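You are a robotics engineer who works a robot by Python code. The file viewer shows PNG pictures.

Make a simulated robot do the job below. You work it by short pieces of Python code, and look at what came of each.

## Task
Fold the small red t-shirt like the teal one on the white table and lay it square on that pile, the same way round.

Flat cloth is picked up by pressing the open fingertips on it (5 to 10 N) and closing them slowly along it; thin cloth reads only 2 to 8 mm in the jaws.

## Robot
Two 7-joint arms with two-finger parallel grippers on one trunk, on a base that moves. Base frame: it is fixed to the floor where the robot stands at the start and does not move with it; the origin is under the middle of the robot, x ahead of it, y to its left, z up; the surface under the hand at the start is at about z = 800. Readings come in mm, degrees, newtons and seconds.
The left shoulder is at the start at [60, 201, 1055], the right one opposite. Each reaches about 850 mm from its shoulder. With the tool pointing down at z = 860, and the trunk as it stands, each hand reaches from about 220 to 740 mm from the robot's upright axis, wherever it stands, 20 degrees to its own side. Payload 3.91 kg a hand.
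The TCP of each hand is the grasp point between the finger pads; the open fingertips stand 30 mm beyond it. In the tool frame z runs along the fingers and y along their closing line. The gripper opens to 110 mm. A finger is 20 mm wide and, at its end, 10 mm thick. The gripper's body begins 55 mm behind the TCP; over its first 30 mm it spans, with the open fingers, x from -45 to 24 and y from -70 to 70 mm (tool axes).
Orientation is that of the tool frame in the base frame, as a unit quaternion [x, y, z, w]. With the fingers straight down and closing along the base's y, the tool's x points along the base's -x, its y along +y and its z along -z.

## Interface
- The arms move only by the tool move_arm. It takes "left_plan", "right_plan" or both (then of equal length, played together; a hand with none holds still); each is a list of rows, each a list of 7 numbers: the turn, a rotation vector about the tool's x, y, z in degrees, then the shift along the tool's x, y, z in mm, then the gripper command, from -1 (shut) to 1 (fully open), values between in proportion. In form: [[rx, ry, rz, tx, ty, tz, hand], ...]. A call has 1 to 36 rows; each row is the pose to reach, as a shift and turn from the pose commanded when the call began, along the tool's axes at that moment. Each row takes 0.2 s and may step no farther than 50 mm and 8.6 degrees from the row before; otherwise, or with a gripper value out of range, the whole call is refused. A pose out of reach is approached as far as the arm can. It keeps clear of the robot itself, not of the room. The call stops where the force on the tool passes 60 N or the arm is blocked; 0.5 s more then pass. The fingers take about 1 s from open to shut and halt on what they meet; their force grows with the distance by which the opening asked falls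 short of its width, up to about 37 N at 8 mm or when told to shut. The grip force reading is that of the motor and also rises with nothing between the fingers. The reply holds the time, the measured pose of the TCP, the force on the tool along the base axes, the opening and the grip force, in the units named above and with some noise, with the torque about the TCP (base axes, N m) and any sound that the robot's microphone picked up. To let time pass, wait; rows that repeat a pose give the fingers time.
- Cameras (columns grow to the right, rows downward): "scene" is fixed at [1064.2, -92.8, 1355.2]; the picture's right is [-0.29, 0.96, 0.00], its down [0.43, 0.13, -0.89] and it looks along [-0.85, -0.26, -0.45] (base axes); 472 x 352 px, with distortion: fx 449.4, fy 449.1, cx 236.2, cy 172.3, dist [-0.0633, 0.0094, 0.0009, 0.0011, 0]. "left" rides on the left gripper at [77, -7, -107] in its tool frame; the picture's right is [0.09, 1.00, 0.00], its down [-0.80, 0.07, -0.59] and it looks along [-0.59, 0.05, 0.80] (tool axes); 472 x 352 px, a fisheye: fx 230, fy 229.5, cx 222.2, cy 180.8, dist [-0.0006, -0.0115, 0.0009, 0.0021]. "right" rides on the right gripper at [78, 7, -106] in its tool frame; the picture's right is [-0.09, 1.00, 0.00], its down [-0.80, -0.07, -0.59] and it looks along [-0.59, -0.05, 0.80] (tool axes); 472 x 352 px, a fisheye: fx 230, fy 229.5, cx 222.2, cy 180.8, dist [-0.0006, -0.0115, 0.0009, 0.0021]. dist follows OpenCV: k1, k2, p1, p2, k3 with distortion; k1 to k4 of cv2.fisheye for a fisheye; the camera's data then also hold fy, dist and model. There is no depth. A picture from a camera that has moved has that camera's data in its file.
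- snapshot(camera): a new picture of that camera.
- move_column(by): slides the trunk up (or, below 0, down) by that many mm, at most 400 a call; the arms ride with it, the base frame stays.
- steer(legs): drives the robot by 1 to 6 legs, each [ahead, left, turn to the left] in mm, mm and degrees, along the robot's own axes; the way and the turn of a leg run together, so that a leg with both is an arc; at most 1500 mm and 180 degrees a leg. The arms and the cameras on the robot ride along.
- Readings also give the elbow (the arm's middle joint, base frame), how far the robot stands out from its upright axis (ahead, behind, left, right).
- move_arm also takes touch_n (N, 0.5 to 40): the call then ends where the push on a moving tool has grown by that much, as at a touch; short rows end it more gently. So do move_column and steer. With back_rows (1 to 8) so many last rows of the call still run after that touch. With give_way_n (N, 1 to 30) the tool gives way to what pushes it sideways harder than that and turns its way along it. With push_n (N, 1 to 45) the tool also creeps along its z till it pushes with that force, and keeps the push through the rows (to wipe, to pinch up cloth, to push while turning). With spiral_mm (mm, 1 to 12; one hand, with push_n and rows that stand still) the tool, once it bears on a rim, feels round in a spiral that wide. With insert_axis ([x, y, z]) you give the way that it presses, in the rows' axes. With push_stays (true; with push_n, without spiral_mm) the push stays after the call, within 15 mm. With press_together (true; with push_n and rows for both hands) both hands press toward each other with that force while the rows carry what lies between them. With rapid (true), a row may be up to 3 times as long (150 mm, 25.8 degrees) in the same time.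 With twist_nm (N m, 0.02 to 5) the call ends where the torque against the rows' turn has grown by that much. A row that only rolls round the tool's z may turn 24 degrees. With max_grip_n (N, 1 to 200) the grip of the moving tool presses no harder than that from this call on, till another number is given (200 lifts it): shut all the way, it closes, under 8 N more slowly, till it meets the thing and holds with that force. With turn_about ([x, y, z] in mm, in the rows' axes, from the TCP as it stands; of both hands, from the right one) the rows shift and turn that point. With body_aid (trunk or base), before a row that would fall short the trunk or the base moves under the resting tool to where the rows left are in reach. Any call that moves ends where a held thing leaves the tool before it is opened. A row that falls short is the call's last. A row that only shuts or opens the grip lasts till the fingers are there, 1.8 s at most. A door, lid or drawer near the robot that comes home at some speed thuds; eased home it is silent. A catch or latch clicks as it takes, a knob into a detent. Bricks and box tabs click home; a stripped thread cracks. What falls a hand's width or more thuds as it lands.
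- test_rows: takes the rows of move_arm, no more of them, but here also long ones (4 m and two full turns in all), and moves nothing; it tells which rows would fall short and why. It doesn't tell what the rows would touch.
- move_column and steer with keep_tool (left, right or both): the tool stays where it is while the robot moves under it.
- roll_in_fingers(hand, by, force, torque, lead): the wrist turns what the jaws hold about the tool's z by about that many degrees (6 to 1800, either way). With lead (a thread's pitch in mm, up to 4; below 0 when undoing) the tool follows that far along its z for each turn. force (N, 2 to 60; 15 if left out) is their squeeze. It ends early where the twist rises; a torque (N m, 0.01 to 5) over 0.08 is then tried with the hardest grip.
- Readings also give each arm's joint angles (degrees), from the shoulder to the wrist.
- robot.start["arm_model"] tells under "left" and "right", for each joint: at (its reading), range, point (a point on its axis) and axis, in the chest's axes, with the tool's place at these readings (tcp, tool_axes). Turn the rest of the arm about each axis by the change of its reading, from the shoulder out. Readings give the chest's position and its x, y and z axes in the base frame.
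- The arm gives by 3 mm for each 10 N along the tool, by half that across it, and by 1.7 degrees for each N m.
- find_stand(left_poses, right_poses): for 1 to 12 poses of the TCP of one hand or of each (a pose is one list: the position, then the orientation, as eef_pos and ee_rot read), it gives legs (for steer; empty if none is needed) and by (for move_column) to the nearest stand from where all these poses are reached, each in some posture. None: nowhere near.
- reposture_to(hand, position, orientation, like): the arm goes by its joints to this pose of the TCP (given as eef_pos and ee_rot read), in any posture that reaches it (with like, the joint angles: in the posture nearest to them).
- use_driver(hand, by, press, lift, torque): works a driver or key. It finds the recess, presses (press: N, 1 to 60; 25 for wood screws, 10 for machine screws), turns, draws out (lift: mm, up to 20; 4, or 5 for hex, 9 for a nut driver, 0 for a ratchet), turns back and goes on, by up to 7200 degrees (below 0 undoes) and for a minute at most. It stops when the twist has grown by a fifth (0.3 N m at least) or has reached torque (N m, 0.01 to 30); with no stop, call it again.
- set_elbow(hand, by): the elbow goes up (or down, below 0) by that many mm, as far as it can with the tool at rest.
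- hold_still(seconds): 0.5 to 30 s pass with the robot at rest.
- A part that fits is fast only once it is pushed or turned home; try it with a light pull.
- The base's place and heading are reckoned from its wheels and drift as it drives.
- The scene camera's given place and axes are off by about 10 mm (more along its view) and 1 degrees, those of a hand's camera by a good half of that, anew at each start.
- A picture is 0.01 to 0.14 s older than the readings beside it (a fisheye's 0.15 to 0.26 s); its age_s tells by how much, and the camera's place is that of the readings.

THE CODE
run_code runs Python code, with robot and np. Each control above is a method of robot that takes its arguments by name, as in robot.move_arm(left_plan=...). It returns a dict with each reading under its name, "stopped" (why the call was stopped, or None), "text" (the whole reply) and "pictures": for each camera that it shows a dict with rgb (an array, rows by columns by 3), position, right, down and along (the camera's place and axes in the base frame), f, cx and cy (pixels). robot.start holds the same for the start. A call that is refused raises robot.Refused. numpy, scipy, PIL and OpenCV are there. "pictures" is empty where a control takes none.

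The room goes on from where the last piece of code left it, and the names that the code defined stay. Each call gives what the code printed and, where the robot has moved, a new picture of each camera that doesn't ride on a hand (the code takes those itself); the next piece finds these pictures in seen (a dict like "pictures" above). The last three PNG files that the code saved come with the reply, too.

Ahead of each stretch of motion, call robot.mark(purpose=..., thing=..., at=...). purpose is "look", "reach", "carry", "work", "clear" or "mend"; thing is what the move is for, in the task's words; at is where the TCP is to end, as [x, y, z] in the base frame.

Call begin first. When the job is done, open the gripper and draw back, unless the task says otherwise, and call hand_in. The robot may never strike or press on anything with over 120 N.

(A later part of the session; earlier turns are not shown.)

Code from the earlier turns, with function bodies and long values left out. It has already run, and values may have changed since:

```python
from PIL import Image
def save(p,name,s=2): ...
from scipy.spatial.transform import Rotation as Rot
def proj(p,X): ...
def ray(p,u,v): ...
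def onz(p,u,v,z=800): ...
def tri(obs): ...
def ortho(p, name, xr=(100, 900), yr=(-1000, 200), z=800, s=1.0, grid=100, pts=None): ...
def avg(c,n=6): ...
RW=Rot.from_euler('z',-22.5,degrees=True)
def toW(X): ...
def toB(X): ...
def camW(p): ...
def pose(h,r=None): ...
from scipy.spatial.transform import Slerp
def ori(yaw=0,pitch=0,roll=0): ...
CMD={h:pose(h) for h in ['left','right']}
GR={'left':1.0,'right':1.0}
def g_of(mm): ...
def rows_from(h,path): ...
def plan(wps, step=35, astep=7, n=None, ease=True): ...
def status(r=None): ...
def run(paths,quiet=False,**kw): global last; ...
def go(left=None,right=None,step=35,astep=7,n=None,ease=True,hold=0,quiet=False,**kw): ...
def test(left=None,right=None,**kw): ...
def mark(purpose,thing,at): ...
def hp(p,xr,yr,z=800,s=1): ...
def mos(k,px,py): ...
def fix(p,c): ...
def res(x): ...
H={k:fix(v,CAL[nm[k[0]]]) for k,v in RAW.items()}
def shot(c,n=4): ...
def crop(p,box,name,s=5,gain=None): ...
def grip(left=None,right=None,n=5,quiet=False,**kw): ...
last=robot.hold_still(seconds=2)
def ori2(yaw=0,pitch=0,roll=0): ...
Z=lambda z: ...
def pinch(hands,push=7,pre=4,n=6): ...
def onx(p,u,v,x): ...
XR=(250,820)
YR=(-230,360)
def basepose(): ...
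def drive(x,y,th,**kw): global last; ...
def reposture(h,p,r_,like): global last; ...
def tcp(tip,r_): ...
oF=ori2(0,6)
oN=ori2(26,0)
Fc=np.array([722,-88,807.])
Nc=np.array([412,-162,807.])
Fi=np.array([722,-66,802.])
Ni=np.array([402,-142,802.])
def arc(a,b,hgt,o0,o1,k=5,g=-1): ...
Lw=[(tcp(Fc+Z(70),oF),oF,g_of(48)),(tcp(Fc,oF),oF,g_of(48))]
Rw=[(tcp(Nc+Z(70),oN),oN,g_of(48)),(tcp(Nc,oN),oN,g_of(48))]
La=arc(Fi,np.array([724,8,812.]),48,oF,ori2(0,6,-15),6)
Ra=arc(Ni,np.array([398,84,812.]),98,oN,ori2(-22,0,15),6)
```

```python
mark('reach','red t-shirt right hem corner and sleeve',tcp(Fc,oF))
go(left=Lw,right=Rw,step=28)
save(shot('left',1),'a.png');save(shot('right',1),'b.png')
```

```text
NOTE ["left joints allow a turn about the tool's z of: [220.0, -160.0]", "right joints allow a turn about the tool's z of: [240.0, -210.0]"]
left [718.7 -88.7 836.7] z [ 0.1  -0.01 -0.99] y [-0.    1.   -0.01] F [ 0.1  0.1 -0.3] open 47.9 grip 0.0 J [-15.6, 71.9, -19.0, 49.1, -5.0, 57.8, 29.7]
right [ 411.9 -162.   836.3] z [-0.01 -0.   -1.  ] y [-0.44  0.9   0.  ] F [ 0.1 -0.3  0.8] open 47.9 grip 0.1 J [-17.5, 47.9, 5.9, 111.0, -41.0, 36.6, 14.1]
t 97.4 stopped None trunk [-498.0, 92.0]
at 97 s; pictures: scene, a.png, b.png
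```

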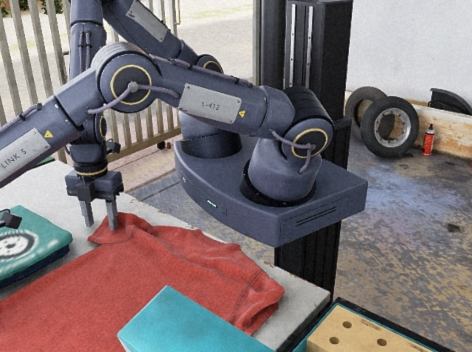

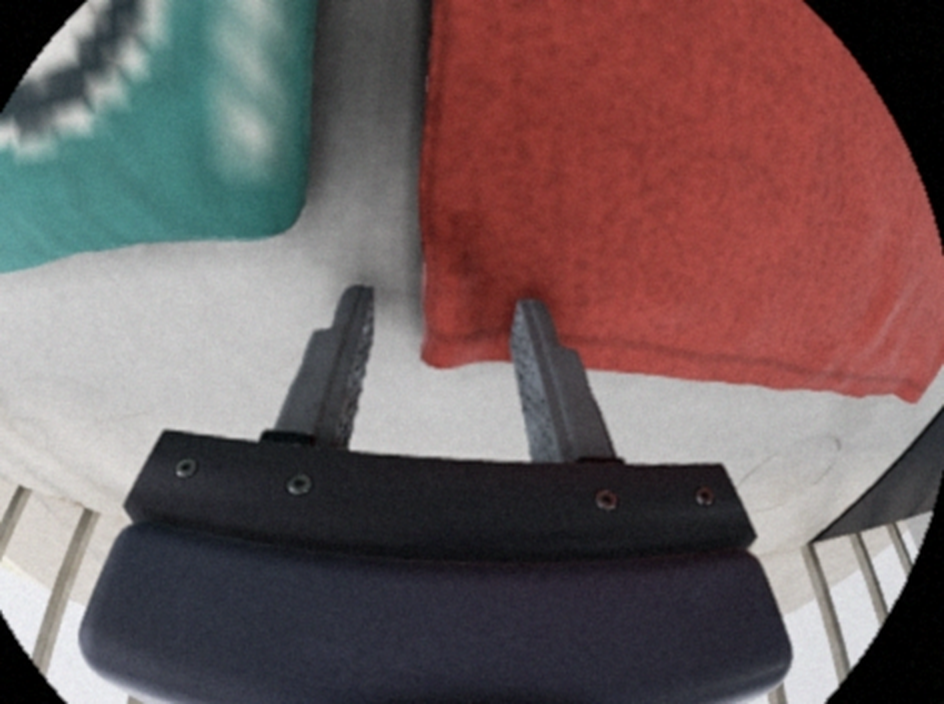

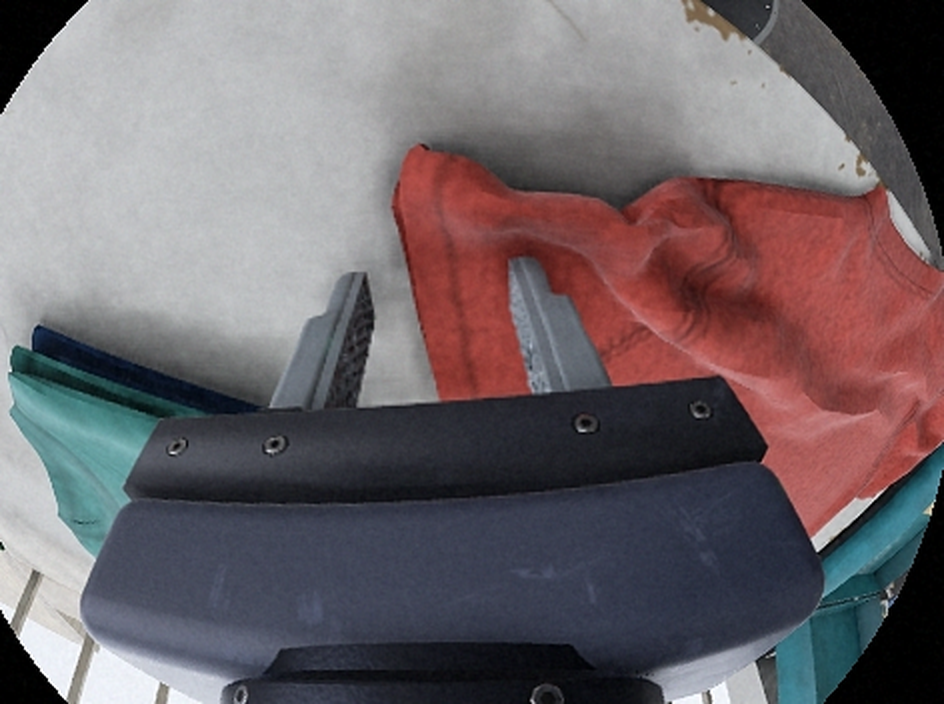

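```python
def pinch2(dirs,w0,push=7,pre=4,n=8,frac=1.0):
    pl={}
    for h,d in dirs.items():
        p,r_=CMD[h]; d=np.asarray(d,float)*frac; rows=[(p,r_,GR[h])]*pre
        for i in range(1,n+1):
            w=w0+(15-w0)*i/n; rows.append((p+d*(w0-w)/2,r_,g_of(w)))
        rows+=[(p+d*(w0-9)/2,r_,-1),(p+d*(w0-4)/2,r_,-1),(p+d*(w0-4)/2,r_,-1)]
        pl[h]=rows
    return run(pl,push_n=push)
pinch2({'left':[0,1,0],'right':[-0.44,0.9,0]},48)
save(shot('left',1),'a.png');save(shot('right',1),'b.png')
```

```text
NOTE ["left joints allow a turn about the tool's z of: [220.0, -160.0]", "right joints allow a turn about the tool's z of: [240.0, -210.0]"]
left [720.1 -69.1 832.7] z [ 0.11 -0.01 -0.99] y [ 0.01  1.   -0.01] F [ 0.2 -2.   6.9] open 4.6 grip 3.7 J [-14.2, 70.2, -19.0, 52.3, -5.3, 55.2, 27.8]
right [ 403.9 -142.5  831.6] z [ 0.01  0.   -1.  ] y [-0.44  0.9  -0.  ] F [ 1.5 -2.1  7.4] open 3.4 grip 37.0 J [-20.8, 49.0, 5.1, 112.3, -41.5, 34.3, 18.1]
t 100.6 stopped None trunk [-498.0, 92.0]
at 101 s; pictures: scene, a.png, b.png
```

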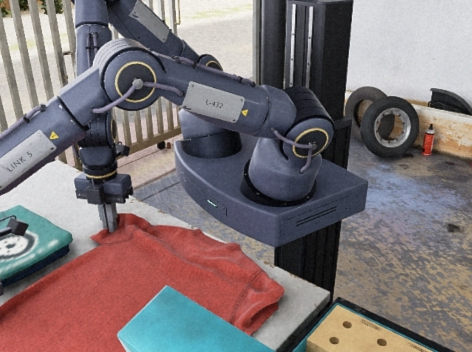

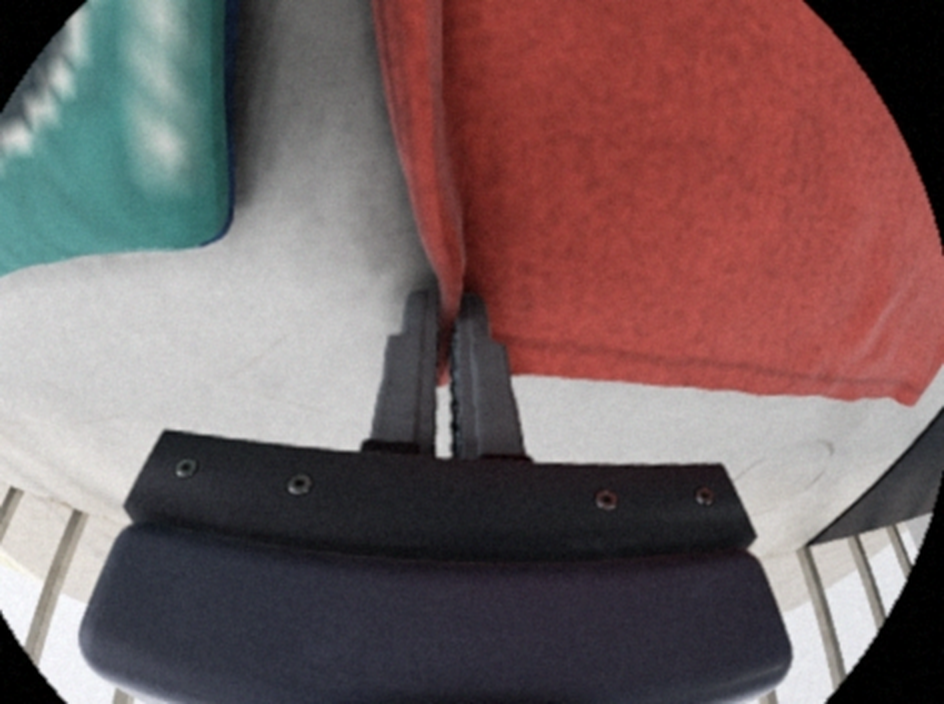

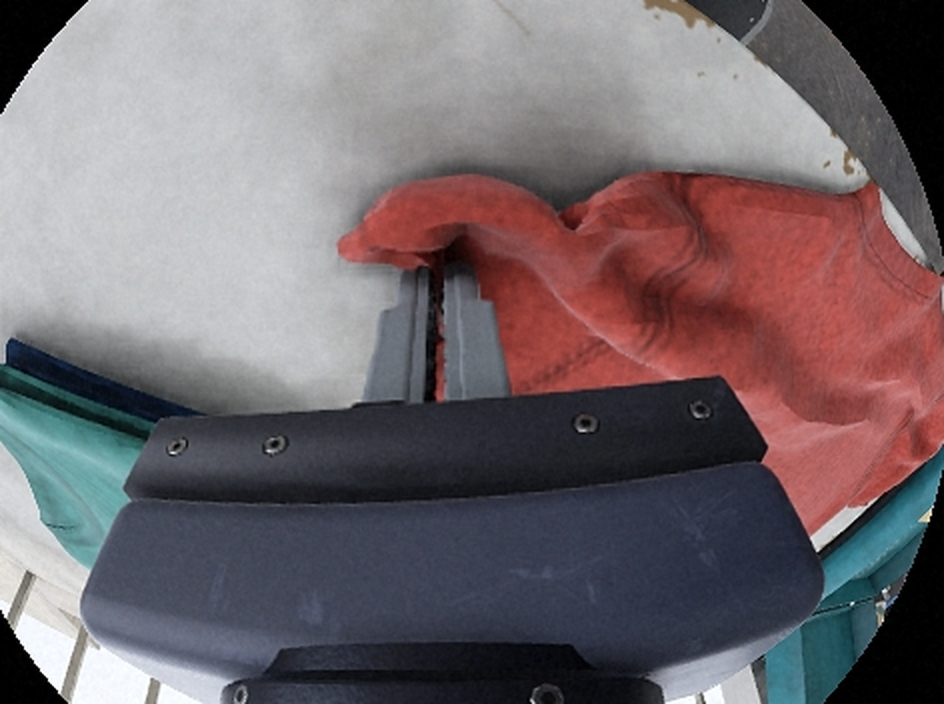

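```python
Fi=np.array([723,-68,803.]); Ni=np.array([404,-142,802.])
La=arc(Fi,np.array([725,8,812.]),48,oF,ori2(0,6,-15),6); Ra=arc(Ni,np.array([398,84,812.]),100,oN,ori2(-22,0,12),6)
La[-1]=(La[-1][0]+Z(10),)+La[-1][1:]; Ra[-1]=(Ra[-1][0]+Z(12),)+Ra[-1][1:]
mark('work','red t-shirt: fold the right side in',Ra[-1][0])
go(left=La,right=Ra,step=20,hold=1)
H['s12']=shot('scene',2);H['l12']=shot('left',2);H['r12']=shot('right',2)
save(H['l12'],'a.png');save(H['r12'],'b.png');crop(H['s12'],(0,170,330,352),'c.png',4,1.5)
```

```text
NOTE ["left joints allow a turn about the tool's z of: [210.0, -190.0]", "right joints allow a turn about the tool's z of: [160.0, -280.0]"]
left [721.3  18.5 847.1] z [ 0.1  -0.26 -0.96] y [ 0.02  0.97 -0.26] F [ 0.   0.  -0.2] open 3.0 grip 37.0 J [1.2, 57.0, -9.2, 67.3, 1.7, 45.2, 9.4]
right [396.9  79.1 850.2] z [-0.    0.21 -0.98] y [0.37 0.91 0.19] F [ 0.5 -0.4  0.2] open 3.0 grip 36.9 J [-46.0, 59.5, 5.5, 98.9, -14.4, 31.7, 66.5]
t 104.6 stopped None trunk [-498.0, 92.0]
at 105 s; pictures: scene, a.png, b.png, c.png
```

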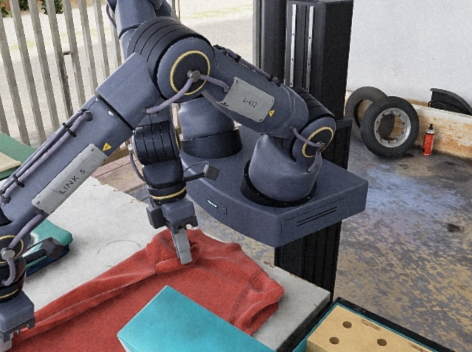

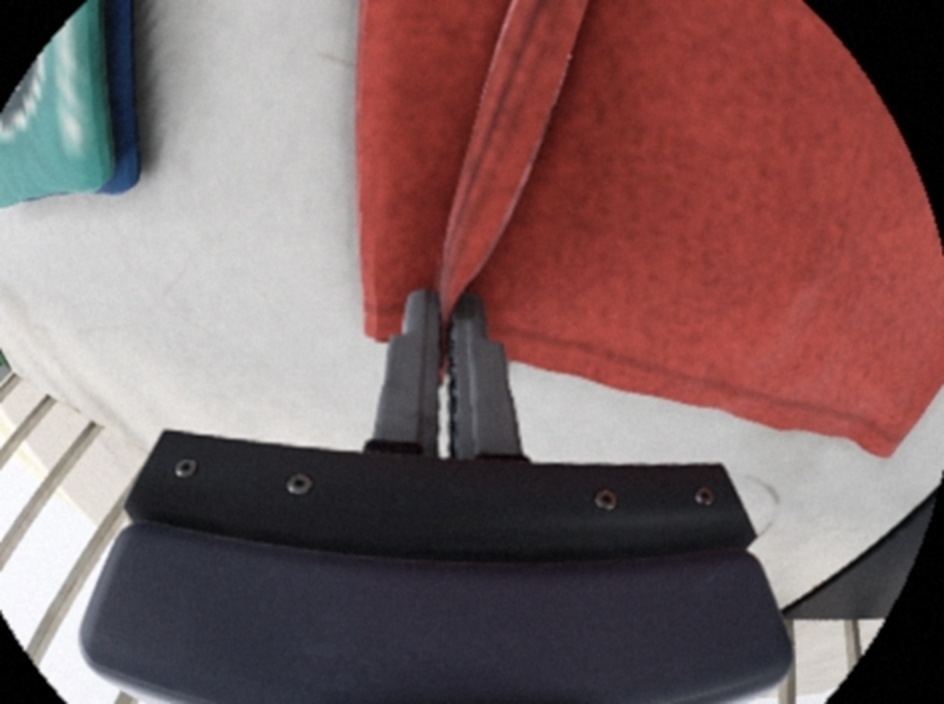

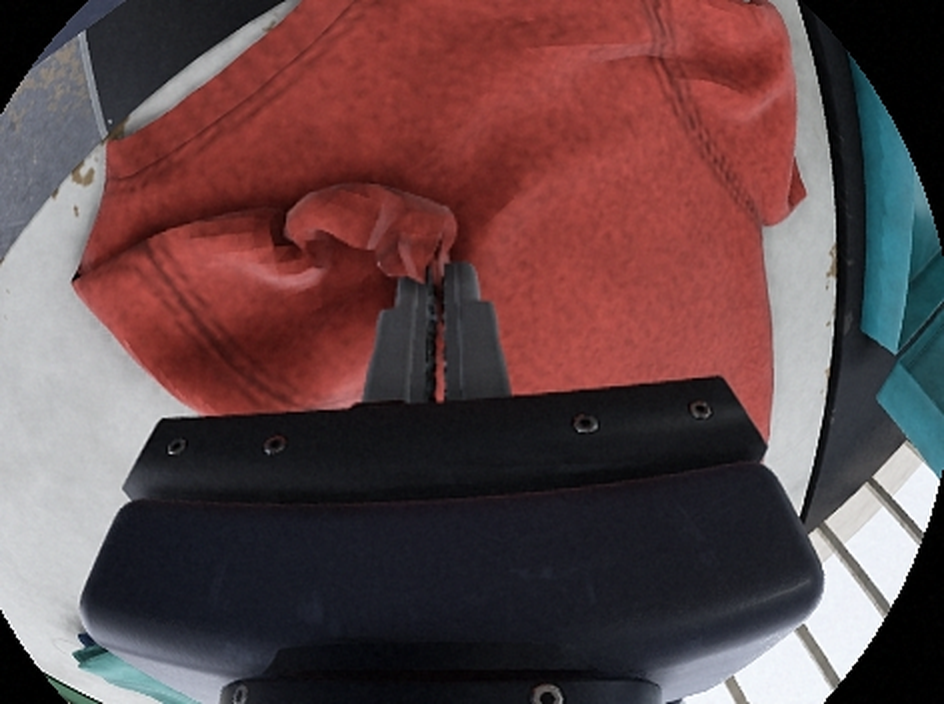

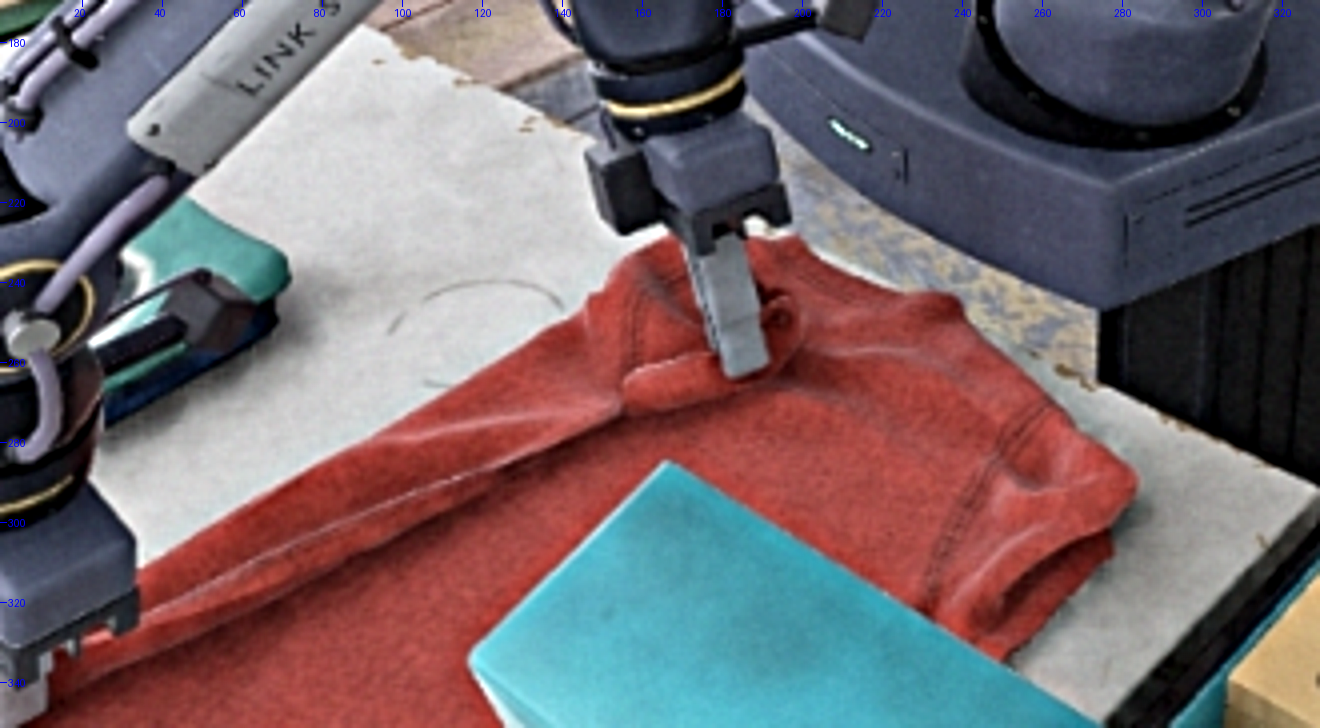

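```python
XR2=(270,780);YR2=(-100,300)
ims=[ortho(H[k],None,xr=XR2,yr=YR2,z=808,s=1.6,grid=50) for k in ('s12','l12','r12')]
def side(ims,name):
    I=Image.new('RGB',(sum(i.width for i in ims),max(i.height for i in ims))); x_=0
    for i in ims: I.paste(i,(x_,0)); x_+=i.width
    I.save(name)
side(ims,'a.png')
```

```text
at 105 s; pictures: a.png
```

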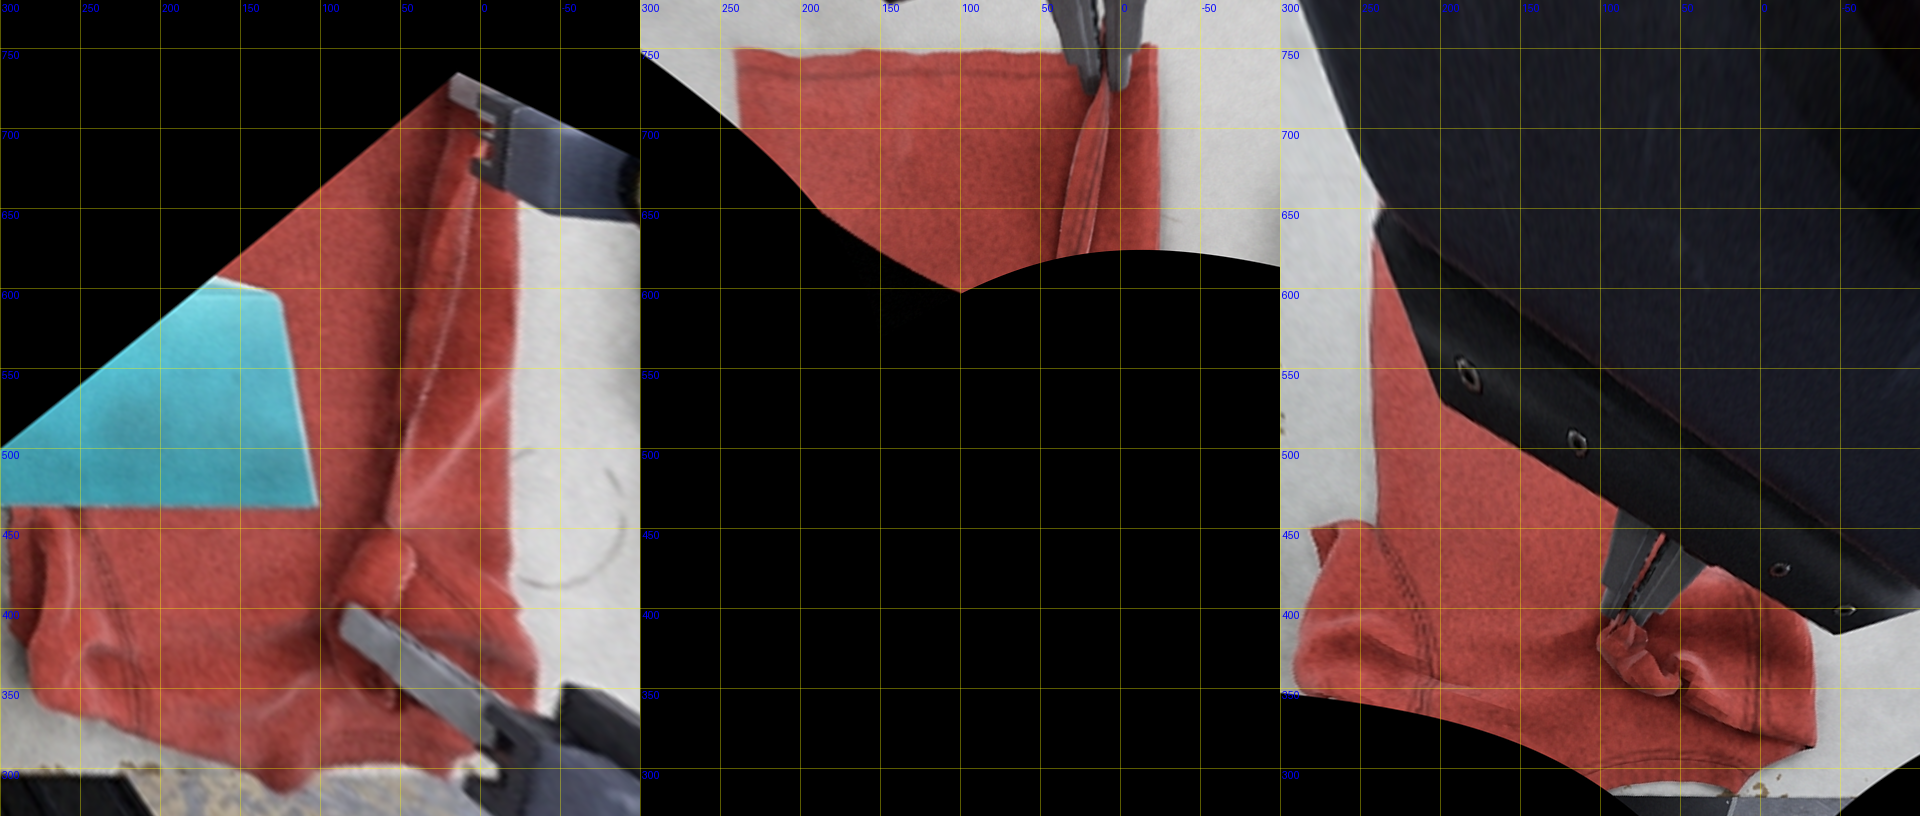

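```python
oF1=ori2(0,6,-20); oN1=ori2(-28,0,-8)
Lw=[(tcp([725,7,813],oF1),oF1,-1)]; Rw=[(tcp([404,90,815],oN1),oN1,-1)]
Lw2=[(tcp([725,30,820],oF1),oF1,g_of(34)),(tcp([720,60,860],oF1),oF1,g_of(34))]
Rw2=[(tcp([416,116,820],oN1),oN1,g_of(34)),(tcp([425,135,860],oN1),ori2(-28,0,0),g_of(34))]
test(left=Lw+Lw2,right=Rw+Rw2)
```

```text
7 rows; every row is in reach
at 105 s; pictures: scene
```

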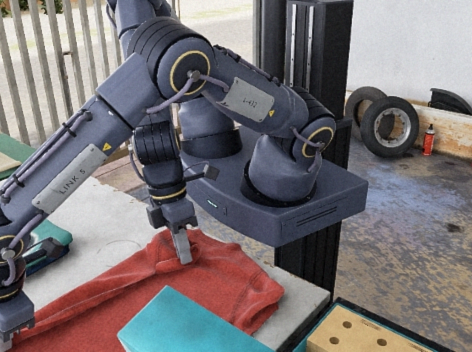

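```python
mark('work','red t-shirt: fold the right side in',Rw[-1][0])
go(left=Lw,right=Rw,n=4,quiet=True)
mark('clear','red t-shirt',[500,-70,1070])
go(left=[(None,None,g_of(30))],right=[(None,None,g_of(30))],n=1,quiet=True)
Lw3=Lw2+[([680,130,990],ori2(-5,5,-5),g_of(60)),([530,160,1070],ori2(-15,0),1)]
Rw3=Rw2+[([430,40,960],ori2(-22,0,0),g_of(60)),([480,-100,1070],ori2(-15,0),1)]
test(left=Lw3,right=Rw3)
go(left=Lw3,right=Rw3,step=25)
H['s13']=shot('scene',3);H['l13']=shot('left',4);H['r13']=shot('right',4)
XR2=(270,780);YR2=(-80,340)
side([ortho(H[k],None,xr=XR2,yr=YR2,z=808,s=1.5,grid=50) for k in ('s13','l13','r13')],'a.png')
crop(H['s13'],(0,200,330,352),'b.png',4,1.5)
```

```text
NOTE ["left joints allow a turn about the tool's z of: [210.0, -100.0]", "right joints allow a turn about the tool's z of: [120.0, -280.0]"]
NOTE ["left joints allow a turn about the tool's z of: [210.0, -100.0]", "right joints allow a turn about the tool's z of: [120.0, -280.0]"]
13 rows; every row is in reach
NOTE ["left joints allow a turn about the tool's z of: [180.0, -170.0]", "right joints allow a turn about the tool's z of: [180.0, -240.0]"]
left [ 529.6  160.9 1068.2] z [-0.01  0.01 -1.  ] y [0.25 0.97 0.01] F [ 0.   0.2 -0.1] open 109.8 grip 0.0 J [-10.0, 9.1, -12.9, 99.1, -19.2, 72.3, 6.7]
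right [ 480.4  -99.1 1067.5] z [-0.01 -0.   -1.  ] y [ 0.26  0.96 -0.01] F [-0.2  0.   0.6] open 109.8 grip 0.0 J [-36.8, 37.2, 0.8, 79.9, -16.8, 76.4, 40.5]
t 111.5 stopped None trunk [-498.0, 92.0]
at 111 s; pictures: scene, a.png, b.png
```

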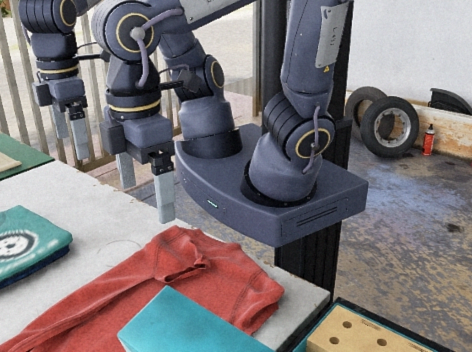

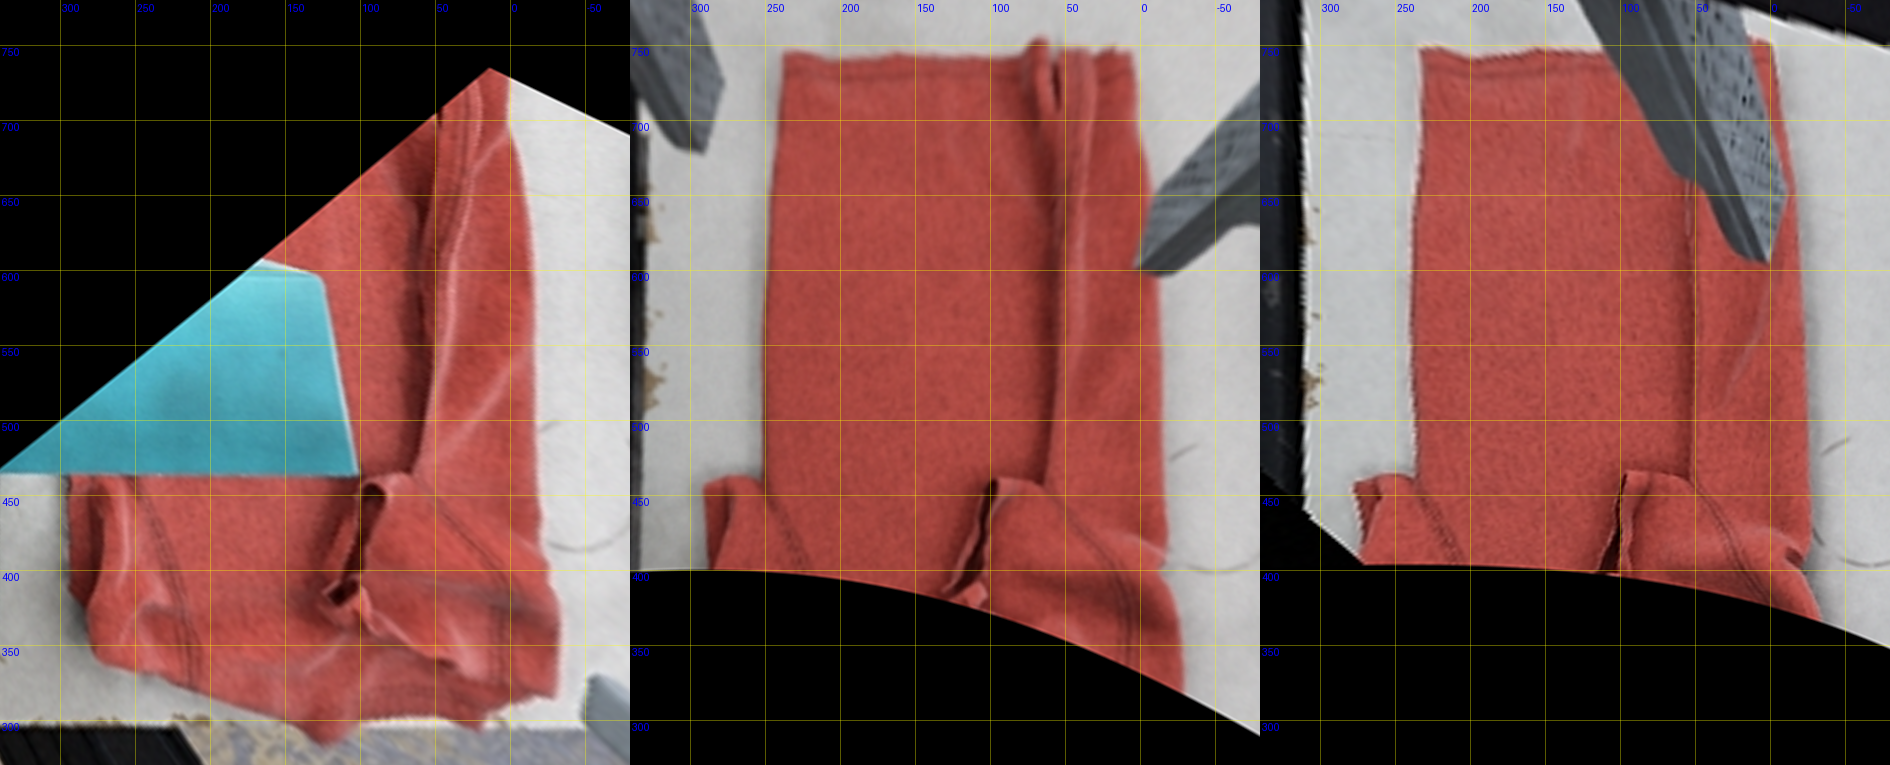

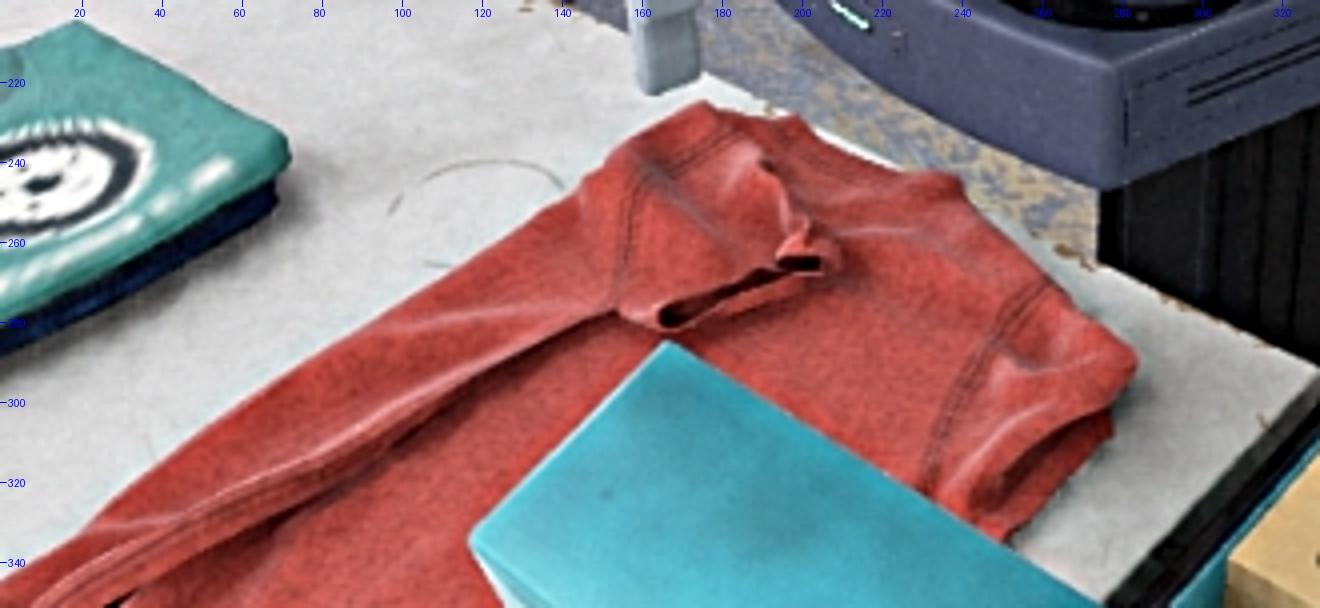

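```python
mark('reach','red t-shirt left sleeve and hem corner',[450,290,1068])
drive(35,130,18)
status()
H['s14']=shot('scene',3);H['l14']=shot('left',4);H['r14']=shot('right',4)
side([ortho(H[k],None,xr=XR2,yr=YR2,z=808,s=1.5,grid=50) for k in ('l14','r14')],'a.png')
save(H['r14'],'b.png')
```

```text
base [ 33.  130.1  17.9] None ['stands out: [500.0, 290.0, 370.0, 300.0]']
left [ 335.   533.4 1067.3] z [-0.01  0.   -1.  ] y [-0.36  0.93  0.  ] F [-0.1  0.1 -0.2] open 109.8 grip 0.0 J [-10.0, 9.2, -13.0, 99.1, -19.1, 72.3, 6.7]
right [ 448.4  294.2 1067. ] z [-0.   -0.01 -1.  ] y [-0.36  0.93 -0.01] F [ 0.1 -0.1  0.4] open 109.8 grip 0.2 J [-36.9, 37.3, 0.8, 80.0, -16.9, 76.3, 40.7]
t 113.9 stopped None trunk [-498.0, 92.0]
at 114 s; pictures: scene, a.png, b.png
```

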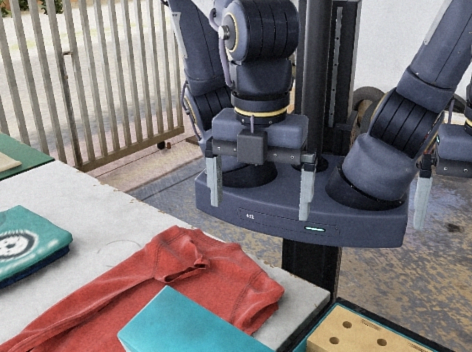

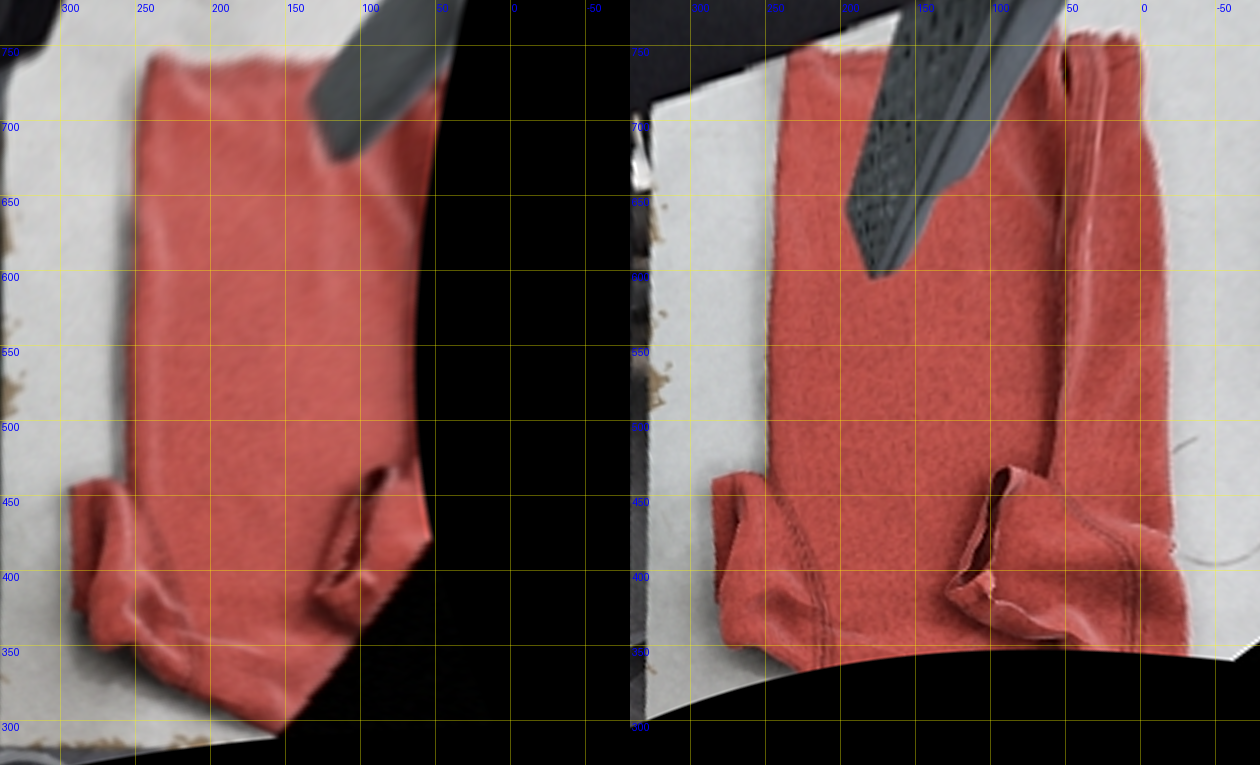

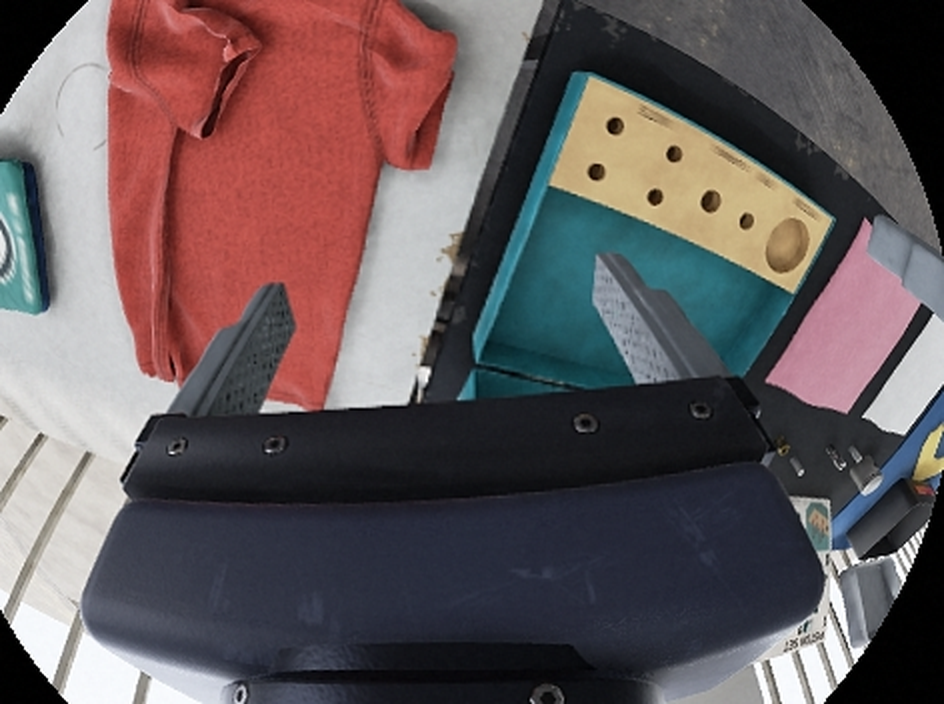

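```python
side([crop(H['r14'],(170,0,310,110),None,5,1.5),crop(H['s14'],(200,250,360,345),None,5,1.5)],'a.png')
save(H['l14'],'b.png')
```

```text
at 114 s; pictures: a.png, b.png
```

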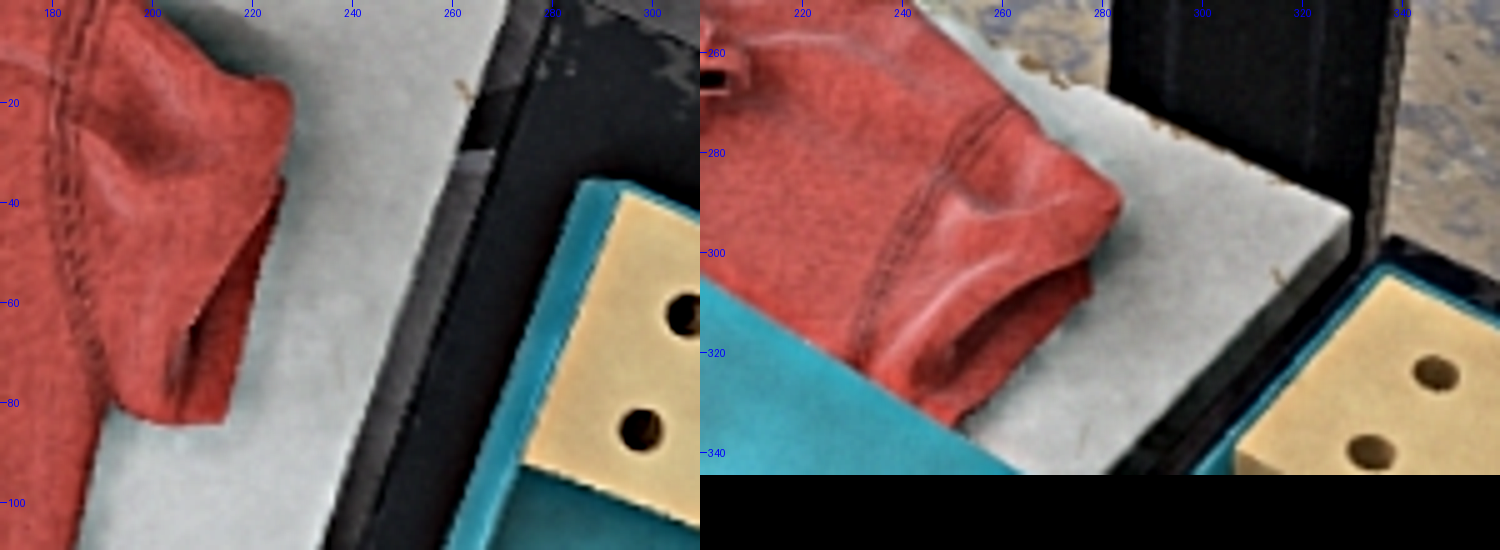

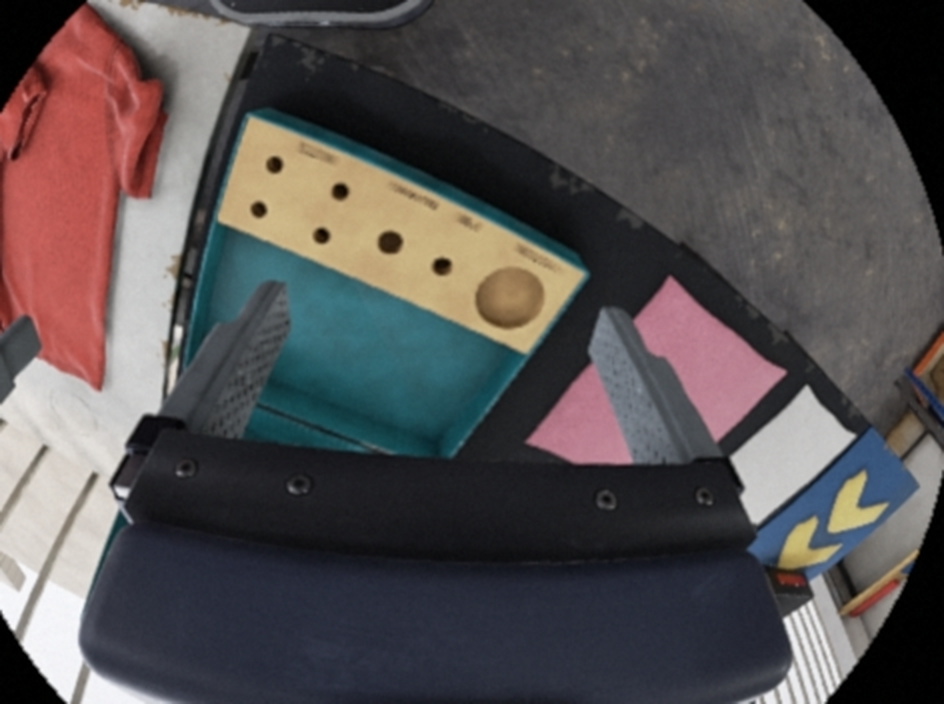

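```python
r14,s14,l14=H['r14'],H['s14'],H['l14']
print('wood corner',tri([(r14,294.5,37.5),(s14,337,305),(l14,124,57.5)]))
print('wood corner2',tri([(r14,274.5,92),(s14,307,339),(l14,109,110)]))
print('sleeve low corner',tri([(r14,214,84),(l14,75.5,98)]))
print('sleeve top corner',tri([(r14,226.5,35),(s14,278,308),(l14,83,56)]))
print('curl corner',tri([(r14,227,19),(s14,284,289),(l14,80,42)]))
print('hem corner',tri([(r14,161.5,204),(l14,50.5,195)]), onz(r14,161.5,204,803))
print('hem edge',onz(r14,219,60,803),'crest',onz(r14,211,56,826))
```

```text
wood corner (array([346.52588809, 378.09311931, 833.39751177]), [2.7, 3.2, 0.7])
wood corner2 (array([438.4237976 , 378.51382942, 834.14930041]), [2.8, 2.5, 0.7])
sleeve low corner (array([463.43123639, 285.52408342, 790.48728647]), [0.8, 0.8])
sleeve top corner (array([376.32211467, 284.53126274, 795.54675386]), [2.0, 2.7, 1.0])
curl corner (array([349.78435306, 278.63856977, 814.41245274]), [3.7, 2.6, 1.4])
hem corner (array([752.76458006, 235.58864688, 797.73480081]), [0.4, 0.4]) [747.05045726 236.02271583 803.        ]
hem edge [420.23911175 282.65683282 803.        ] crest [414.53864688 269.20685344 826.        ]
at 114 s; pictures: none, as the robot has not moved
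```

```python
oF=ori2(0,6); oN=ori2(0,0)
Fc=np.array([723,229,807.]); Nc=np.array([417,277,807.])
Rw=[([620,215,1000],ori2(8,4),g_of(70)),(tcp(Fc+Z(50),oF),oF,g_of(48)),(tcp(Fc+Z(14),oF),oF,g_of(48)),(tcp(Fc,oF),oF,g_of(48))]
Lw=[([375,420,1010],ori2(10),g_of(70)),(tcp(Nc+[0,32,55],oN),oN,g_of(44)),(tcp(Nc+[0,26,8],oN),oN,g_of(44)),(tcp(Nc,oN),oN,g_of(44))]
Fi=np.array([723,208,803.]); Ni=np.array([417,258,802.])
Ra=arc(Fi,np.array([725,140,822.]),44,oF,ori2(0,6,15),6); La=arc(Ni,np.array([404,48,830.]),100,oN,ori2(25,0,-10),6)
test(left=Lw+La,right=Rw+Ra)
mark('reach','red t-shirt left sleeve and hem corner',tcp(Nc,oN))
go(left=Lw,right=Rw,step=24)
save(shot('left',1),'a.png');save(shot('right',1),'b.png')
```

```text
23 rows; every row is in reach
NOTE ["left joints allow a turn about the tool's z of: [230.0, -210.0]", "right joints allow a turn about the tool's z of: [150.0, -210.0]"]
left [417.7 276.  837.6] z [ 0. -0. -1.] y [-0.  1. -0.] F [-0.   0.1  0. ] open 43.7 grip 0.0 J [-29.4, 50.4, -5.2, 106.5, -25.2, 34.5, 30.4]
right [719.6 229.4 837.7] z [ 0.1   0.   -0.99] y [-0.  1.  0.] F [ 0.5 -0.4  0.4] open 47.9 grip 0.0 J [-10.8, 73.8, -8.1, 42.4, -16.7, 62.2, 33.1]
t 119.0 stopped None trunk [-498.0, 92.0]
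at 119 s; pictures: scene, a.png, b.png
```

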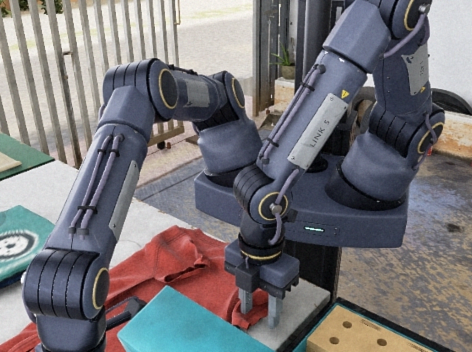

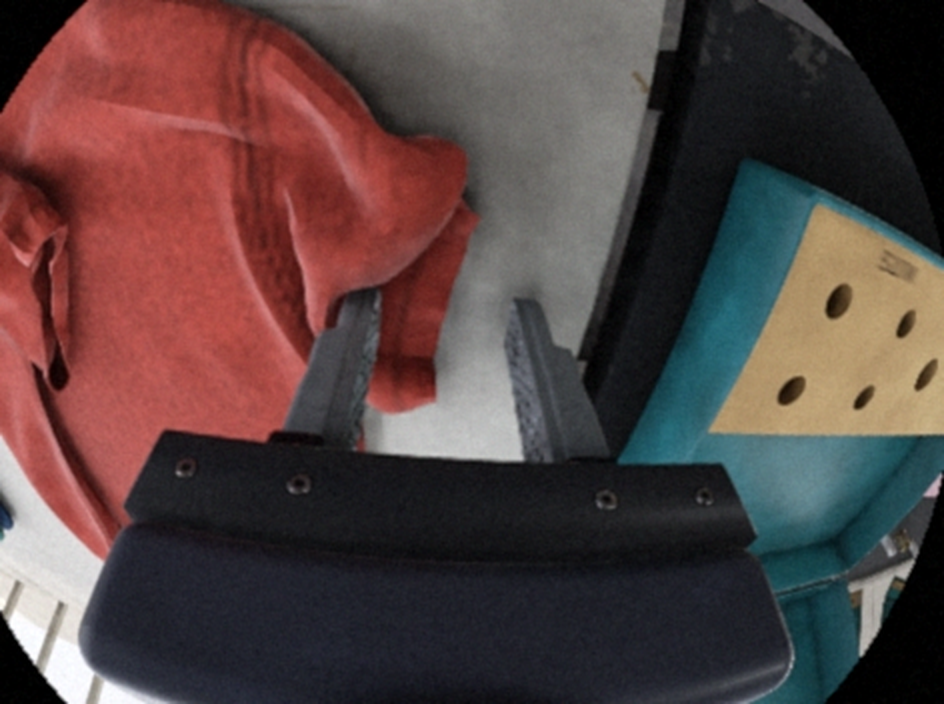

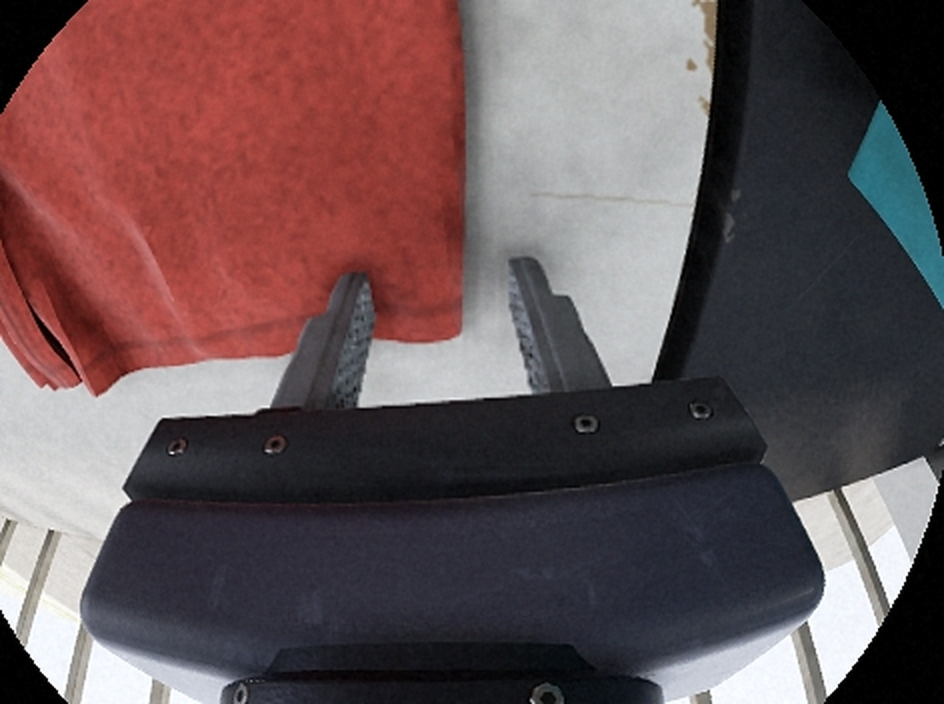

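```python
pinch2({'left':[0,0,0],'right':[0,-1,0]},46)
save(shot('left',1),'a.png');save(shot('right',1),'b.png')
```

```text
NOTE ["left joints allow a turn about the tool's z of: [230.0, -210.0]", "right joints allow a turn about the tool's z of: [160.0, -220.0]"]
left [417.8 275.6 832.8] z [ 0.   -0.01 -1.  ] y [-0.    1.   -0.01] F [ 0.4 -1.5  6.5] open 2.3 grip 36.5 J [-28.8, 51.1, -5.0, 106.3, -25.2, 33.7, 29.8]
right [721.2 209.3 832.1] z [ 0.11  0.   -0.99] y [0. 1. 0.] F [0.1 1.4 6.3] open 3.0 grip 37.2 J [-9.1, 72.2, -8.3, 45.8, -16.7, 59.6, 32.0]
t 122.6 stopped None trunk [-498.0, 92.0]
at 123 s; pictures: scene, a.png, b.png
```

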